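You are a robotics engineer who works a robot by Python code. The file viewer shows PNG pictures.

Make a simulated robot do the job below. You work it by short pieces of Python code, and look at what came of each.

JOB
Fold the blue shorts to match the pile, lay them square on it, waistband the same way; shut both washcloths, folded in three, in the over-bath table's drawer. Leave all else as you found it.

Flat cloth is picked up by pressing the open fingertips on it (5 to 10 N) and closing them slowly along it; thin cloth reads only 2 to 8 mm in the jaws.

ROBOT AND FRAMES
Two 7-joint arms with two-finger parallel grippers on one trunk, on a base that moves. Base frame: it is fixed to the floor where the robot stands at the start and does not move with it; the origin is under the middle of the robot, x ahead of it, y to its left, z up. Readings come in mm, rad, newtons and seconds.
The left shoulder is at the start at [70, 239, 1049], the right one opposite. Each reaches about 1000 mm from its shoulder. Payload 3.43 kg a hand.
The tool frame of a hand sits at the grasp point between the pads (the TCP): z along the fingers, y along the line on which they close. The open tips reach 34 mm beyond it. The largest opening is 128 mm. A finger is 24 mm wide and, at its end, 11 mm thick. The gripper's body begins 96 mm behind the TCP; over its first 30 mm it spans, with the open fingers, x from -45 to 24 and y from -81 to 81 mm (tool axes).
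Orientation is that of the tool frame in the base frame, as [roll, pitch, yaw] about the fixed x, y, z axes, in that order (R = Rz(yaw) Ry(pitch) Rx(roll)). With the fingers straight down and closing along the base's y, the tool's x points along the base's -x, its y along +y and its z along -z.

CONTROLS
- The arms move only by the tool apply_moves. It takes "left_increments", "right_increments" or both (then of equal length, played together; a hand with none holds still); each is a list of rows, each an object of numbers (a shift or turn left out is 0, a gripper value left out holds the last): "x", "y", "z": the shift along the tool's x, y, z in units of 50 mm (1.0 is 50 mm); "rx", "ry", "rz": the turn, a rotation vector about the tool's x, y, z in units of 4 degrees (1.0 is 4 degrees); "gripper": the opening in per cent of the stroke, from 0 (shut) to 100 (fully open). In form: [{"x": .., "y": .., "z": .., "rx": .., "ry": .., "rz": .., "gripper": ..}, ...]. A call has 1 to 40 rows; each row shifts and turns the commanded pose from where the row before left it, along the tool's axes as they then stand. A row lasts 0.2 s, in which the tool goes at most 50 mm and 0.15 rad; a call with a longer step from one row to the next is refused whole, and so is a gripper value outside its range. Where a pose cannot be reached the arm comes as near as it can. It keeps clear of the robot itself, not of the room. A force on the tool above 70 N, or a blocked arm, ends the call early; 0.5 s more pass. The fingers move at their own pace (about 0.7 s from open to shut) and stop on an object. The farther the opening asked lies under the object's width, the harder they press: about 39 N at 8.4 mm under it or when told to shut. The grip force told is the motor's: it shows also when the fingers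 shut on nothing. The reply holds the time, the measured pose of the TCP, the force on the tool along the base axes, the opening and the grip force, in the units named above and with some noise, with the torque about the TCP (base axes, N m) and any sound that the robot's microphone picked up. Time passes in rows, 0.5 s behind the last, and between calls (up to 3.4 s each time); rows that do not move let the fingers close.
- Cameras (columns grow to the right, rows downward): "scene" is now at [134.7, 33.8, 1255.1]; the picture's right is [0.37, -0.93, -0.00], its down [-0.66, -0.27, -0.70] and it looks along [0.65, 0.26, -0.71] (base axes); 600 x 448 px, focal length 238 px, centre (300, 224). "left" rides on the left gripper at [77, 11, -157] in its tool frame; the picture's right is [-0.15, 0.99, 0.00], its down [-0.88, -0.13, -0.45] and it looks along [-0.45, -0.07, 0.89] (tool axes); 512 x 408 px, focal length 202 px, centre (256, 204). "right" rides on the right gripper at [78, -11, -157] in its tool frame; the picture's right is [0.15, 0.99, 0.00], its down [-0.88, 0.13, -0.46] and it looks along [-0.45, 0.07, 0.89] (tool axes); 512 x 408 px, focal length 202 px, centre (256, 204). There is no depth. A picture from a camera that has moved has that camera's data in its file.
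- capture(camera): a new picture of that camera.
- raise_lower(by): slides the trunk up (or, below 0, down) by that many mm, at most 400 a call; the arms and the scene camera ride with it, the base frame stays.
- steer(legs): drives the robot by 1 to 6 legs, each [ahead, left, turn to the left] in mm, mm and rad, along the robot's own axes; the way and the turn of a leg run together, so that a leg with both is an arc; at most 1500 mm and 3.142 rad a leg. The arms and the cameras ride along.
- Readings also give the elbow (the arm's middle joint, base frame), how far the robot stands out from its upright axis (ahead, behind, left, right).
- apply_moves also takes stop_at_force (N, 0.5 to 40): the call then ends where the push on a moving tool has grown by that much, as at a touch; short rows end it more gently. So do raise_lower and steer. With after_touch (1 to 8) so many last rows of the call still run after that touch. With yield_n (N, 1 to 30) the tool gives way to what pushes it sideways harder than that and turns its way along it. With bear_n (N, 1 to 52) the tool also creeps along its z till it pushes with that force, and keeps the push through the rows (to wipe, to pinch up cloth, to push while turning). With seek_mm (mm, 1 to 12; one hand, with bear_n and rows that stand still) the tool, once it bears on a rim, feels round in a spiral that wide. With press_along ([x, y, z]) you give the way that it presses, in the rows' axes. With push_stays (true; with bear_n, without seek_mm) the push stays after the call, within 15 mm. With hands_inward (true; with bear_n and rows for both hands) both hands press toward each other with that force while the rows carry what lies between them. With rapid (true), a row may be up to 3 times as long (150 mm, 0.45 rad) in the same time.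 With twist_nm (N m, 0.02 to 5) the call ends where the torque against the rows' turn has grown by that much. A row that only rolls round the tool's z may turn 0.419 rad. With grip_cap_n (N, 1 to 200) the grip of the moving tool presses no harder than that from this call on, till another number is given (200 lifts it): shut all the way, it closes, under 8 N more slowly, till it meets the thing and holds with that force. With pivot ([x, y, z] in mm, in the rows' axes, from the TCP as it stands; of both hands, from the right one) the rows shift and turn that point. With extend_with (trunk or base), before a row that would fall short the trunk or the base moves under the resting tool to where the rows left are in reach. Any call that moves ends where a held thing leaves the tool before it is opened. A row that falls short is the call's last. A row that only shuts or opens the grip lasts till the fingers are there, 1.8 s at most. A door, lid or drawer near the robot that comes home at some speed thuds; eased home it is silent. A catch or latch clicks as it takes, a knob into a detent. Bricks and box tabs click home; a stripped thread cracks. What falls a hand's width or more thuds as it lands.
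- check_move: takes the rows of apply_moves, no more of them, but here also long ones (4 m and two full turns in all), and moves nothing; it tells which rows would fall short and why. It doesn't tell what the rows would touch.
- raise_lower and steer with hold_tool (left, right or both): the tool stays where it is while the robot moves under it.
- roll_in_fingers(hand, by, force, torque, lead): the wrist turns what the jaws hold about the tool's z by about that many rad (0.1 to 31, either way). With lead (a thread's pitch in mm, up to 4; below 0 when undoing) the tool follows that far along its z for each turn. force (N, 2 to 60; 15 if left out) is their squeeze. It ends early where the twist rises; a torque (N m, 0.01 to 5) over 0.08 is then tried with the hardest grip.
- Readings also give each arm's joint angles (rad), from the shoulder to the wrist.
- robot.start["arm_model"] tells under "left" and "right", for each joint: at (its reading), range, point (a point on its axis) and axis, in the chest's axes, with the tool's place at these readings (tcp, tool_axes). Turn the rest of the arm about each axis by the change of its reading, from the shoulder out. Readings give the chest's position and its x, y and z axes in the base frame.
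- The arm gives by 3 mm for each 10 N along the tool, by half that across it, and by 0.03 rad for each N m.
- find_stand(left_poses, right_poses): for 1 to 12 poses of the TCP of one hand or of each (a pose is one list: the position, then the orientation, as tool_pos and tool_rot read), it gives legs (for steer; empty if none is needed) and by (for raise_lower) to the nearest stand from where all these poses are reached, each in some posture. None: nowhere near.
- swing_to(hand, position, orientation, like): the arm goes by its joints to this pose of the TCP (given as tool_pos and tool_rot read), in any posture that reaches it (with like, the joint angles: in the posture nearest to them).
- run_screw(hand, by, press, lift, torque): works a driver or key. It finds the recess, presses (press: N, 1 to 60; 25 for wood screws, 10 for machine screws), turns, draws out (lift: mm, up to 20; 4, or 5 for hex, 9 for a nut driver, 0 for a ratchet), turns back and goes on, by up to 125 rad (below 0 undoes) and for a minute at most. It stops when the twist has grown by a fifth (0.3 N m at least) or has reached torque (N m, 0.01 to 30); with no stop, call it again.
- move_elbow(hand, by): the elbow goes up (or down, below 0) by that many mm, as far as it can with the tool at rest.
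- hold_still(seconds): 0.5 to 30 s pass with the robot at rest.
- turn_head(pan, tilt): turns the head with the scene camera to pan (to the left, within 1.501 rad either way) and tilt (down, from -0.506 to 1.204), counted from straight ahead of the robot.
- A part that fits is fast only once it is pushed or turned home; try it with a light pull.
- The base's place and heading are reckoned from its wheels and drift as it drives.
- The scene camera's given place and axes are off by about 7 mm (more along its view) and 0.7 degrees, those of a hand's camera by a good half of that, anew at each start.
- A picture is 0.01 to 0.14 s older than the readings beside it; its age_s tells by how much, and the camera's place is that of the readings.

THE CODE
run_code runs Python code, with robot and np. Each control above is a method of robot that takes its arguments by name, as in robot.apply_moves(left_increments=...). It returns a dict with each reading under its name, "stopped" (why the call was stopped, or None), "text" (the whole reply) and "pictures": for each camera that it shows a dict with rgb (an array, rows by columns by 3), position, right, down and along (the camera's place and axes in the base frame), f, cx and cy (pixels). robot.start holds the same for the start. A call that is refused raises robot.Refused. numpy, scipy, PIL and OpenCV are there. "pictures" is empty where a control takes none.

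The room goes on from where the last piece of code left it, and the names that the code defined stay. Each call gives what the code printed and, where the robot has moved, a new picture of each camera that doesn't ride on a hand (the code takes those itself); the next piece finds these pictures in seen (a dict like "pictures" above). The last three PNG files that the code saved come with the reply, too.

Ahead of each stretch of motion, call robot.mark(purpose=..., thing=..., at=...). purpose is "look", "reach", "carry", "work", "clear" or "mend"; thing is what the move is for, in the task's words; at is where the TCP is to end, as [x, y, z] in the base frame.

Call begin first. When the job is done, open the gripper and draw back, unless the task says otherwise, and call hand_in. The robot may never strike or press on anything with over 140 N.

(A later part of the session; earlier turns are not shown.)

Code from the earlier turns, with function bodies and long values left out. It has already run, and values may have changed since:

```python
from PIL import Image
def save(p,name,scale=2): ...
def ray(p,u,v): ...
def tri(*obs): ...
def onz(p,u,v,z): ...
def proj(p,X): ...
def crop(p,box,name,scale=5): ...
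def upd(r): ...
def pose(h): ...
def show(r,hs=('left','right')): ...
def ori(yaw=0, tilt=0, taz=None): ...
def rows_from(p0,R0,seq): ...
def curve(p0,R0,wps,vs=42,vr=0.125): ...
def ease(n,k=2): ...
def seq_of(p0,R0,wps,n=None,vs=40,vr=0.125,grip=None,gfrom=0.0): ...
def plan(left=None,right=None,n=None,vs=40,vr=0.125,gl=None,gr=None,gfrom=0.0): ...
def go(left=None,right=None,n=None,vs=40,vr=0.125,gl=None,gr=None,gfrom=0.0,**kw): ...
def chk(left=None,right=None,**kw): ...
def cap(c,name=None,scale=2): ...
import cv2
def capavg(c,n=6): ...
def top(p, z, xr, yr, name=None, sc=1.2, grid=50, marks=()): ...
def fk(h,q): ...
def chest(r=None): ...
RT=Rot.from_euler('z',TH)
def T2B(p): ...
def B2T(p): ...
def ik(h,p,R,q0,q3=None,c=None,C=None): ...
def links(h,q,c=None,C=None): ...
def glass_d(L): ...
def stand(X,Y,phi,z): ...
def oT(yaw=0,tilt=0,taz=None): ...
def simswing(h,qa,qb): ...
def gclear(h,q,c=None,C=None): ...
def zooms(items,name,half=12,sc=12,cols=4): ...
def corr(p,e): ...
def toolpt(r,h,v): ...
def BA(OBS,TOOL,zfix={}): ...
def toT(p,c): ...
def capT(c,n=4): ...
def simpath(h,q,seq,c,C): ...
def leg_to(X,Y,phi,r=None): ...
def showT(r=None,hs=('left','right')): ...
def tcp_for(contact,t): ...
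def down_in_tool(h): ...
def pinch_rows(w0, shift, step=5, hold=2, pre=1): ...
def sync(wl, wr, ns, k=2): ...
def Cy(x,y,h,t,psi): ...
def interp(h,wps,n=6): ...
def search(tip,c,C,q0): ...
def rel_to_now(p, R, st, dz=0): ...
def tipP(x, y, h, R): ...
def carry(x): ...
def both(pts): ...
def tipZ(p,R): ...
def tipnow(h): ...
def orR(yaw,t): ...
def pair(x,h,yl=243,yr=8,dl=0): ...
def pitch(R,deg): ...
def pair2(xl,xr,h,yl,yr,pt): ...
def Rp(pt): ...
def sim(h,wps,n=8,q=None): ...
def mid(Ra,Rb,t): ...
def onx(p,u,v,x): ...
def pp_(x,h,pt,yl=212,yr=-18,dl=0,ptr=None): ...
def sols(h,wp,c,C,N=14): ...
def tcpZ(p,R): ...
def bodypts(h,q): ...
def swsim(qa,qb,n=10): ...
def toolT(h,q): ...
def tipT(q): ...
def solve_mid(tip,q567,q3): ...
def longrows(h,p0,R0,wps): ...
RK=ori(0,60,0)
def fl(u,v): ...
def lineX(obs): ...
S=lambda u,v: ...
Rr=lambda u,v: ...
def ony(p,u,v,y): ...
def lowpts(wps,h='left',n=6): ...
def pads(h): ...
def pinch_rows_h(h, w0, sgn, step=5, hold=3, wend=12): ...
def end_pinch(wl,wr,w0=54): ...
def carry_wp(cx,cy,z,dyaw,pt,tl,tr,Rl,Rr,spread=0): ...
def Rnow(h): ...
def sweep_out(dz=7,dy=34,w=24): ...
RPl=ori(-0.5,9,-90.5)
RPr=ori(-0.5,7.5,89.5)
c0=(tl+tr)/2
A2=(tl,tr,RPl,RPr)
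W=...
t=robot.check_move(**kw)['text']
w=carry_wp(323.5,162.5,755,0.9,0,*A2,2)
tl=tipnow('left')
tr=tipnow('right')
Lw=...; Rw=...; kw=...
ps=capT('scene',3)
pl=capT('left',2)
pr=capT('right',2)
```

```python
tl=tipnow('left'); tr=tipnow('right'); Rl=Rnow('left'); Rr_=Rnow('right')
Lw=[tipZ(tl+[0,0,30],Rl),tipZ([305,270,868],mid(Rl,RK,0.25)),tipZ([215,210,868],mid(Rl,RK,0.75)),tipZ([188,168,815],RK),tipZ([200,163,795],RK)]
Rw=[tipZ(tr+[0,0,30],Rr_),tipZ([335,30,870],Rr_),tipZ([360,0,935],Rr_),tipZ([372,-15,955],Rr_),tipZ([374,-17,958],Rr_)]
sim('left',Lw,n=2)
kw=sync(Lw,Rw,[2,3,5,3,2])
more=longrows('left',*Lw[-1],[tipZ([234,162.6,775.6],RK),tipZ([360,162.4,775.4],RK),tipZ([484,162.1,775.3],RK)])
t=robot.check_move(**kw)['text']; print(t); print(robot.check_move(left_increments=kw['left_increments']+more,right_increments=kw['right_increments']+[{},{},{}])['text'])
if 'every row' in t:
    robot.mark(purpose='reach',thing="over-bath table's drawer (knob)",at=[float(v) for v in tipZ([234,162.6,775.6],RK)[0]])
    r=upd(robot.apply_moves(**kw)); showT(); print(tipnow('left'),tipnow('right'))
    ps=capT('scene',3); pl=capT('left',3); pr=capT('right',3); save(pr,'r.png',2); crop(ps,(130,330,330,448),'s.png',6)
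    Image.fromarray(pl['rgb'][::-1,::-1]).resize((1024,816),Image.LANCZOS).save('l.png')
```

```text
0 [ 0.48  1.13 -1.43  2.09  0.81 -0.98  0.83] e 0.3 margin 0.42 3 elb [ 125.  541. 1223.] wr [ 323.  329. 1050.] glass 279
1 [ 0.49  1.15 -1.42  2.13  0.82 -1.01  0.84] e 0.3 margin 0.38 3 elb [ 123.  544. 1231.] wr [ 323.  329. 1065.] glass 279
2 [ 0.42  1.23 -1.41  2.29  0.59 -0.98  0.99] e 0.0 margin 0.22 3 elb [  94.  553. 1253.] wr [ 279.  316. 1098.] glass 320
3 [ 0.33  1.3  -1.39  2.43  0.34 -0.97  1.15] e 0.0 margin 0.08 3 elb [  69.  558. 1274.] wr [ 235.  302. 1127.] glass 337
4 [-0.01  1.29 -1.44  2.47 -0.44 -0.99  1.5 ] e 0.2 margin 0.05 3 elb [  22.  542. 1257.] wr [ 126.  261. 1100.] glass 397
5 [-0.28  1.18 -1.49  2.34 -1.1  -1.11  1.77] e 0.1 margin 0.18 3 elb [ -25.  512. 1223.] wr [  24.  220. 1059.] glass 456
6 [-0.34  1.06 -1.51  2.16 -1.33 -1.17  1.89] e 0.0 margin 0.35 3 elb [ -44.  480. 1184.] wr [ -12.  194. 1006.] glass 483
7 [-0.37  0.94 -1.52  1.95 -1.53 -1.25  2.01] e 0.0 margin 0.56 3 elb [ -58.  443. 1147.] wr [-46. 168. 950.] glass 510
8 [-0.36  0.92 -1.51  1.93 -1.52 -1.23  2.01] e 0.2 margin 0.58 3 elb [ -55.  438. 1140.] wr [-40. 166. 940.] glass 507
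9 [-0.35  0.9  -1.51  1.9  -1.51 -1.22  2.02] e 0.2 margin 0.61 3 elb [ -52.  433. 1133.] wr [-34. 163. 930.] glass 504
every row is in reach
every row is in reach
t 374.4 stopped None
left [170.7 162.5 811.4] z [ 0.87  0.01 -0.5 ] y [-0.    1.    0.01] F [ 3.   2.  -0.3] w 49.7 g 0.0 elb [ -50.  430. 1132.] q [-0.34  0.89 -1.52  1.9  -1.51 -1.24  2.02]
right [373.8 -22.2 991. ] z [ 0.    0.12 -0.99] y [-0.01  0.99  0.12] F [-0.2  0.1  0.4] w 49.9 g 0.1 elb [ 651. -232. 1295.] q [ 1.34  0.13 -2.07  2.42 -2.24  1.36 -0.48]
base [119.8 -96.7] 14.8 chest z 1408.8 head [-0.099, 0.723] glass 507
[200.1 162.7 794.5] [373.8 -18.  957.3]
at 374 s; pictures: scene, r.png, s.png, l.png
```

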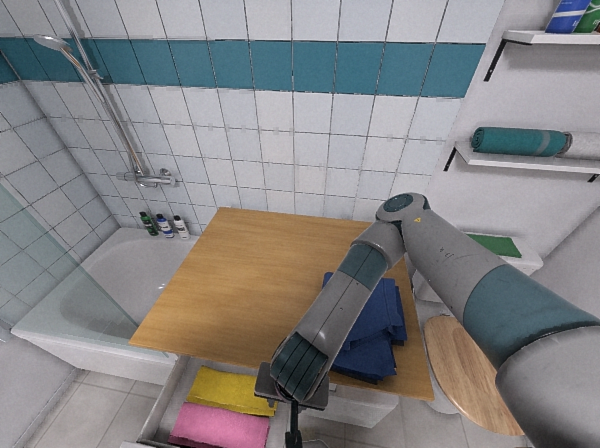

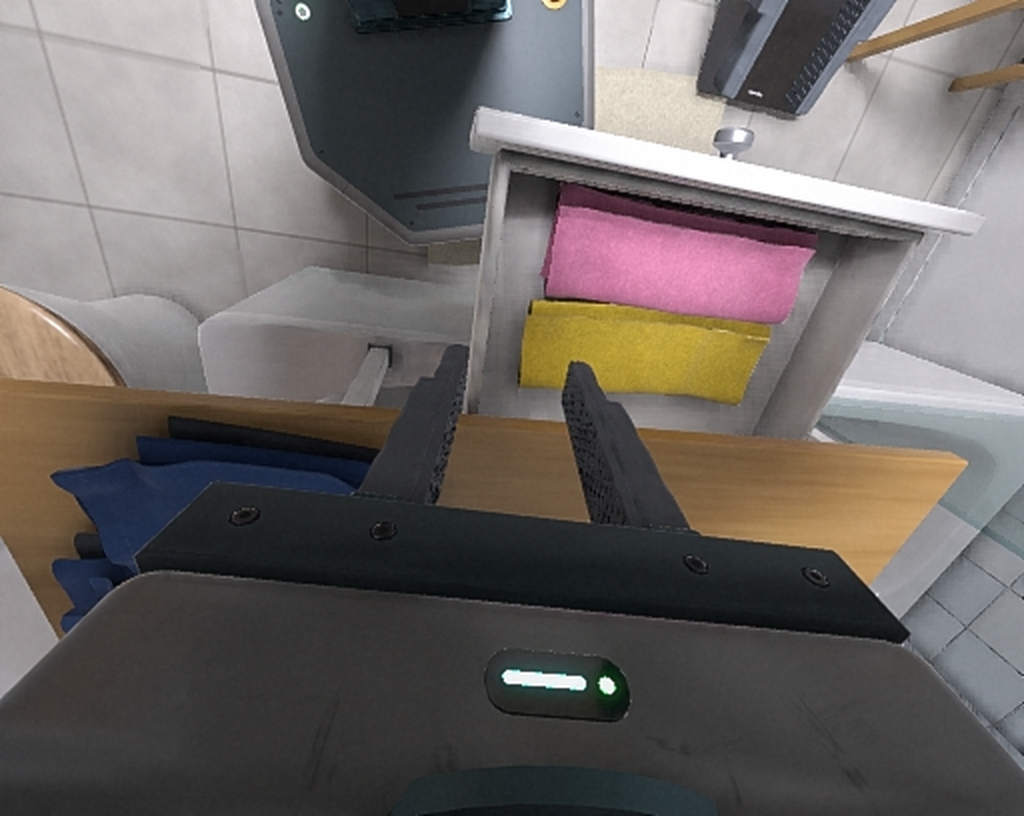

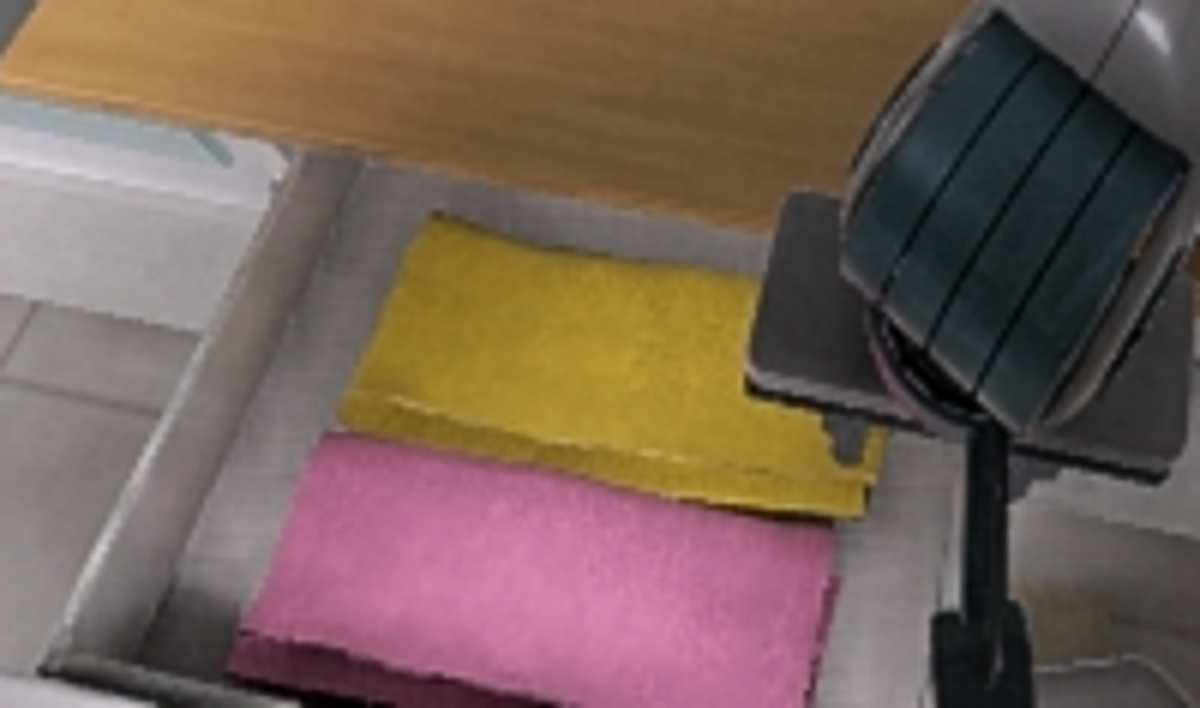

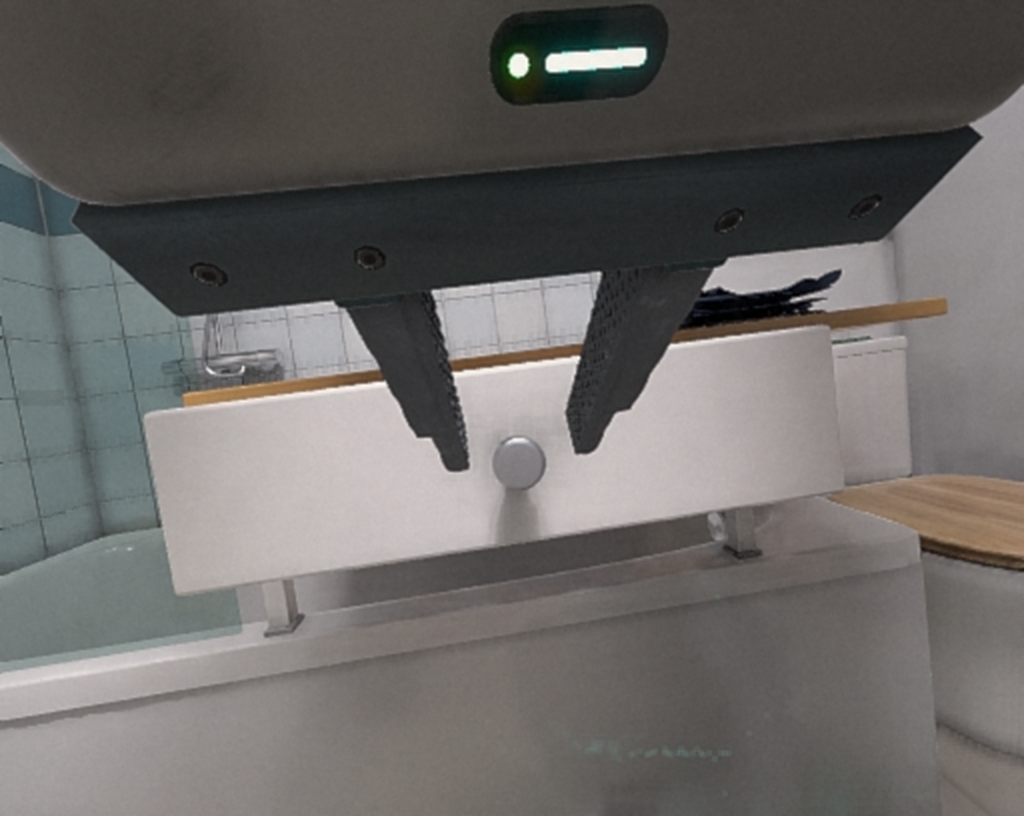

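```python
kw=plan(left=[tipZ([233.5,163,775.8],RK)],n=4)
kw['left_increments']+=[{'gripper':0},{},{}]
r=upd(robot.apply_moves(**kw)); showT(hs=('left',)); print(tipnow('left'))
if 24<r['left_width']<33:
    p0,R0=pose('left')
    robot.mark(purpose='work',thing="over-bath table's drawer: push it shut",at=[float(v) for v in p0+RT.apply([250,0,0])])
    steps=[3,6,10,14,18,20,20,20,20,20,20,20,17,13,9,5]; print(sum(steps)); seq=[(p0+RT.apply([s_,0,0]),R0,None) for s_ in np.cumsum(steps)]
    r=upd(robot.apply_moves(left_increments=rows_from(p0,R0,seq),yield_n=8)); showT(hs=('left',)); print(tipnow('left'))
    p0,R0=pose('left'); seq=[(p0+RT.apply([s_,0,0]),R0,None) for s_ in np.cumsum([3]*11)]
    r=upd(robot.apply_moves(left_increments=rows_from(p0,R0,seq),stop_at_force=12)); showT(hs=('left',)); print(tipnow('left')); print([l for l in r['text'].split('\n') if 'sound' in l.lower() or 'hear' in l.lower()])
    pl=capT('left',3); Image.fromarray(pl['rgb'][::-1,::-1]).resize((1024,816),Image.LANCZOS).save('l.png')
```

```text
t 376.4 stopped None
left [204.3 162.8 792.7] z [ 0.87 -0.01 -0.5 ] y [ 0.    1.   -0.01] F [ 3.7 -0.2  0.5] w 29.3 g 39.3 elb [ -35.  427. 1119.] q [-0.28  0.87 -1.49  1.87 -1.46 -1.17  2.02]
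base [119.8 -96.7] 14.8 chest z 1408.8 head [-0.099, 0.723] glass 482
[233.8 162.6 775.8]
235
t 380.1 stopped None
left [434.2 162.3 792.9] z [ 0.86 -0.01 -0.51] y [ 0.01  1.   -0.01] F [-5.1 -1.5  1.3] w 29.3 g 39.4 elb [  69.  414. 1073.] q [ 0.02  0.74 -1.3   1.88 -0.98 -0.91  1.69]
base [119.8 -96.7] 14.8 chest z 1408.8 head [-0.099, 0.723] glass 372
[463.5 162.  775.7]
t 382.7 stopped stopped in row 11 (left hand): the force on the tool changed by as much as was asked; the commanded pose now lies on the row's line, as far along as the tool got
left [454.1 162.4 793. ] z [ 0.86 -0.01 -0.51] y [ 0.01  1.   -0.01] F [-0.1 -0.4  0.2] w 29.3 g 38.6 elb [  79.  411. 1070.] q [ 0.04  0.73 -1.28  1.87 -0.94 -0.89  1.66]
base [120.2 -96.7] 14.8 chest z 1408.8 head [-0.099, 0.723] glass 367
[483.4 162.1 775.7]
['heard: thud']
at 383 s; pictures: scene, l.png
```

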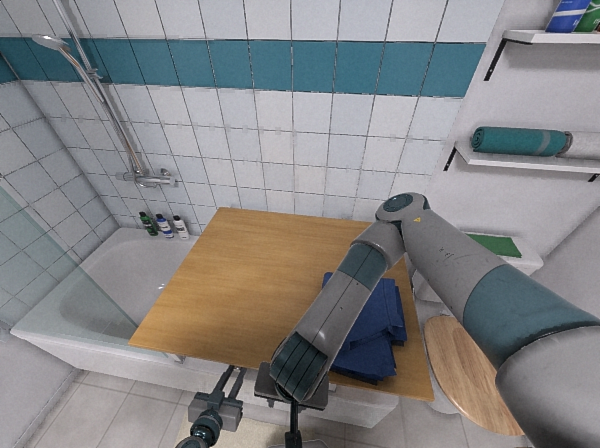

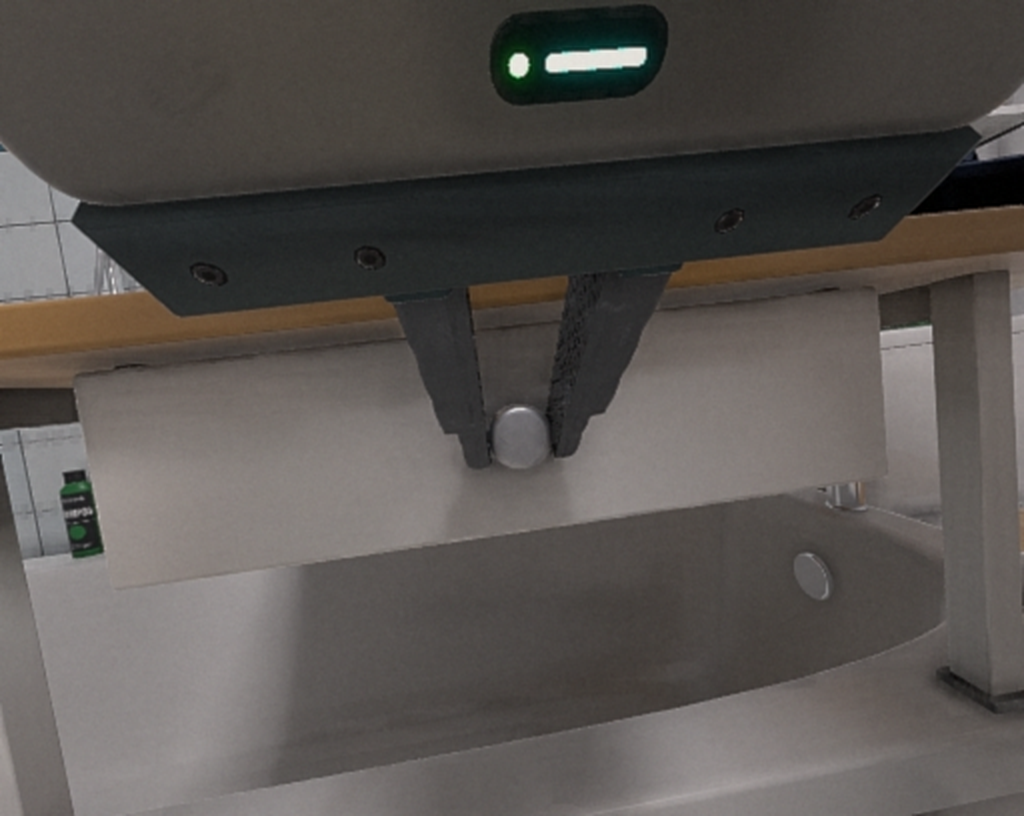

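```python
w=[tipZ([455,162.5,792],RK),tipZ([370,185,835],RK)]
robot.mark(purpose='clear',thing="over-bath table's drawer",at=[float(v) for v in w[-1][0]])
kw=plan(left=w,vs=28,gl=60/1.28); kw['left_increments']=[{'gripper':60/1.28}]+kw['left_increments']
r=upd(robot.apply_moves(**kw)); showT(); print([l for l in r['text'].split('\n') if 'hear' in l.lower()])
ps=capT('scene',3); pl=capT('left',5); pr=capT('right',3)
im=Image.fromarray(pl['rgb'][::-1,::-1]).resize((1024,816),Image.LANCZOS)
a=np.array(im).copy()
for X in ([464.1,163.3,782],[493.9,373.8,728.5],[497.9,-49.5,725.3]):
    u,v=proj(pl,X); cv2.drawMarker(a,(int((512-u)*2),int((408-v)*2)),(255,0,0),cv2.MARKER_CROSS,12,1)
Image.fromarray(a).save('l.png'); save(ps,'s.png',2); save(pr,'r.png',2)
```

```text
t 385.0 stopped None
left [341.9 185.3 851.3] z [ 0.87  0.   -0.5 ] y [-0.  1.  0.] F [4.2 2.  0.3] w 60.5 g 0.1 elb [   7.  454. 1126.] q [-0.15  0.92 -1.31  2.11 -1.12 -1.02  1.72]
right [373.8 -22.1 991.4] z [ 0.    0.12 -0.99] y [-0.01  0.99  0.12] F [-0.2 -0.3  0.6] w 49.9 g 0.1 elb [ 651. -232. 1295.] q [ 1.34  0.13 -2.07  2.42 -2.24  1.36 -0.47]
base [119.8 -96.7] 14.8 chest z 1408.3 head [-0.099, 0.723] glass 385
[]
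at 385 s; pictures: scene, l.png, s.png, r.png
```

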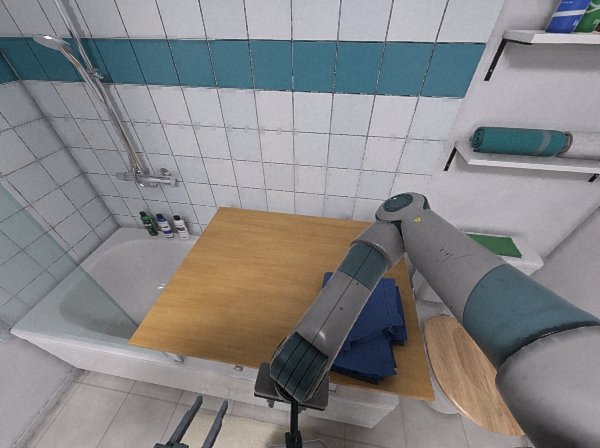

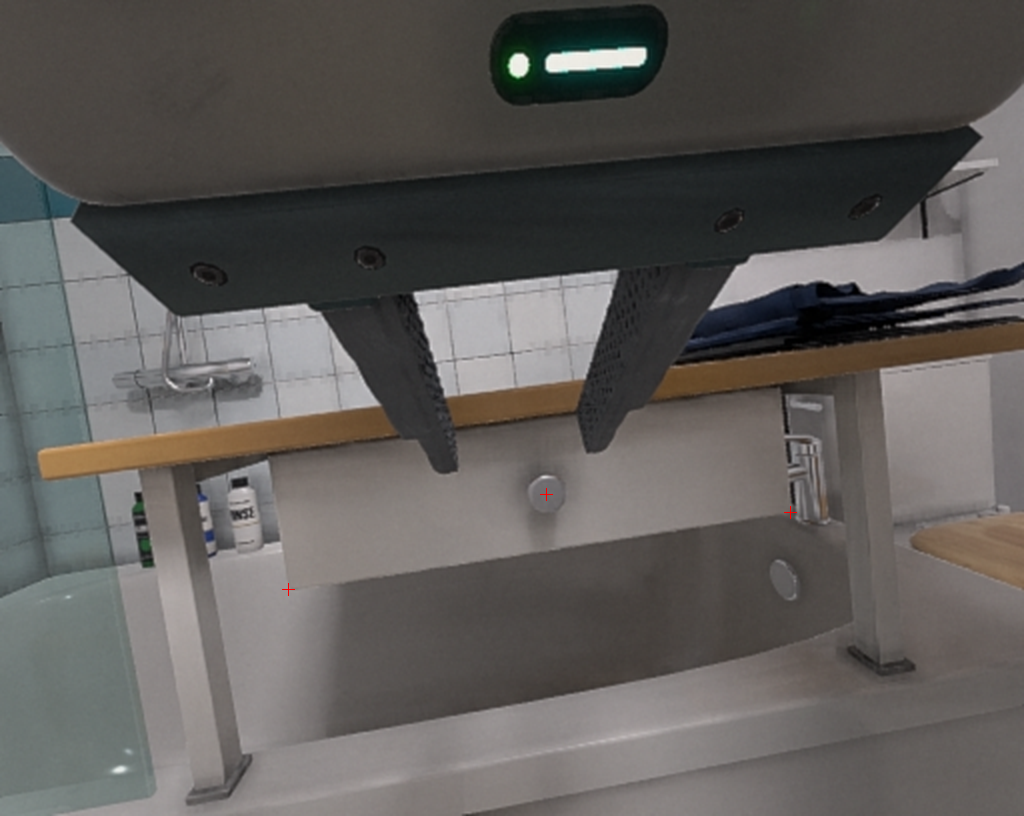

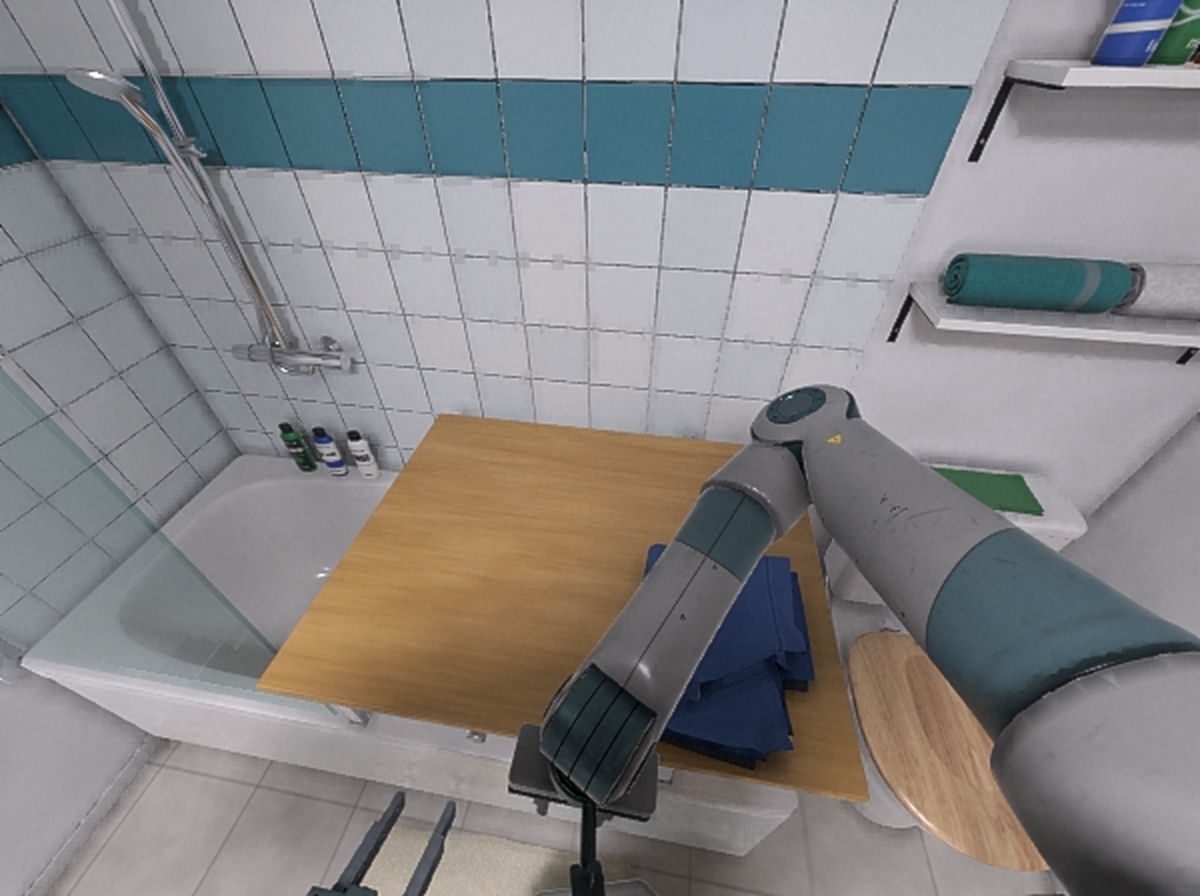

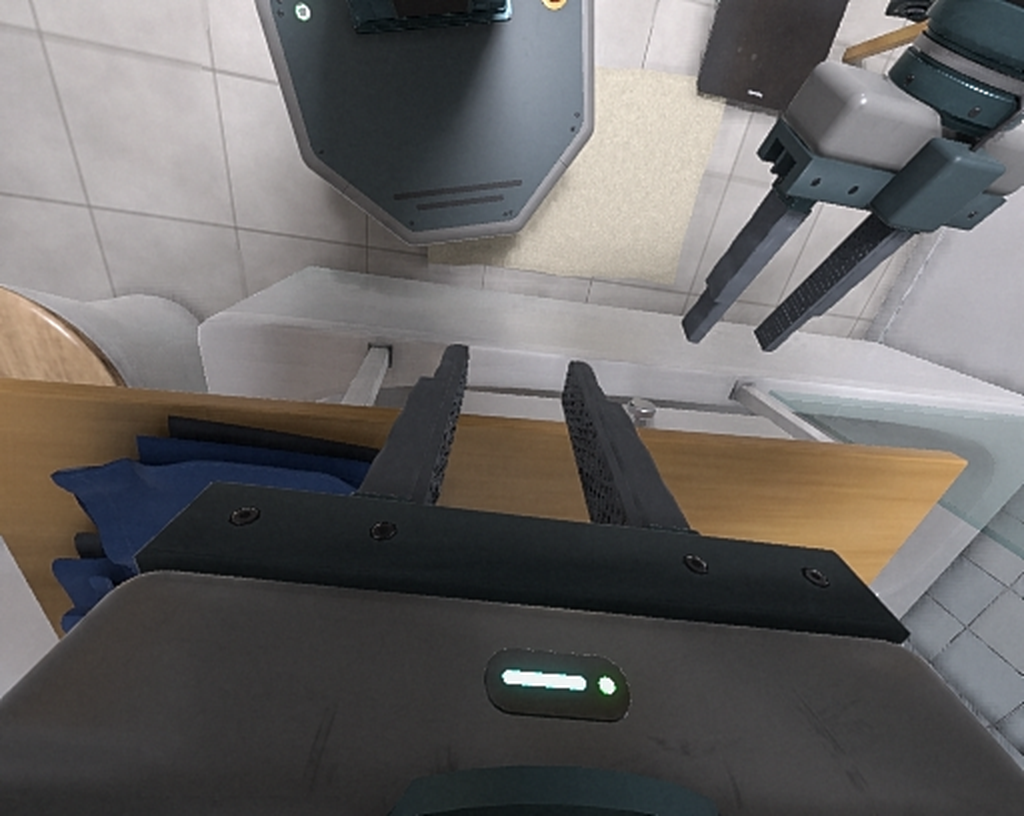

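Request:
hand_in()

```text
Handed in.
```

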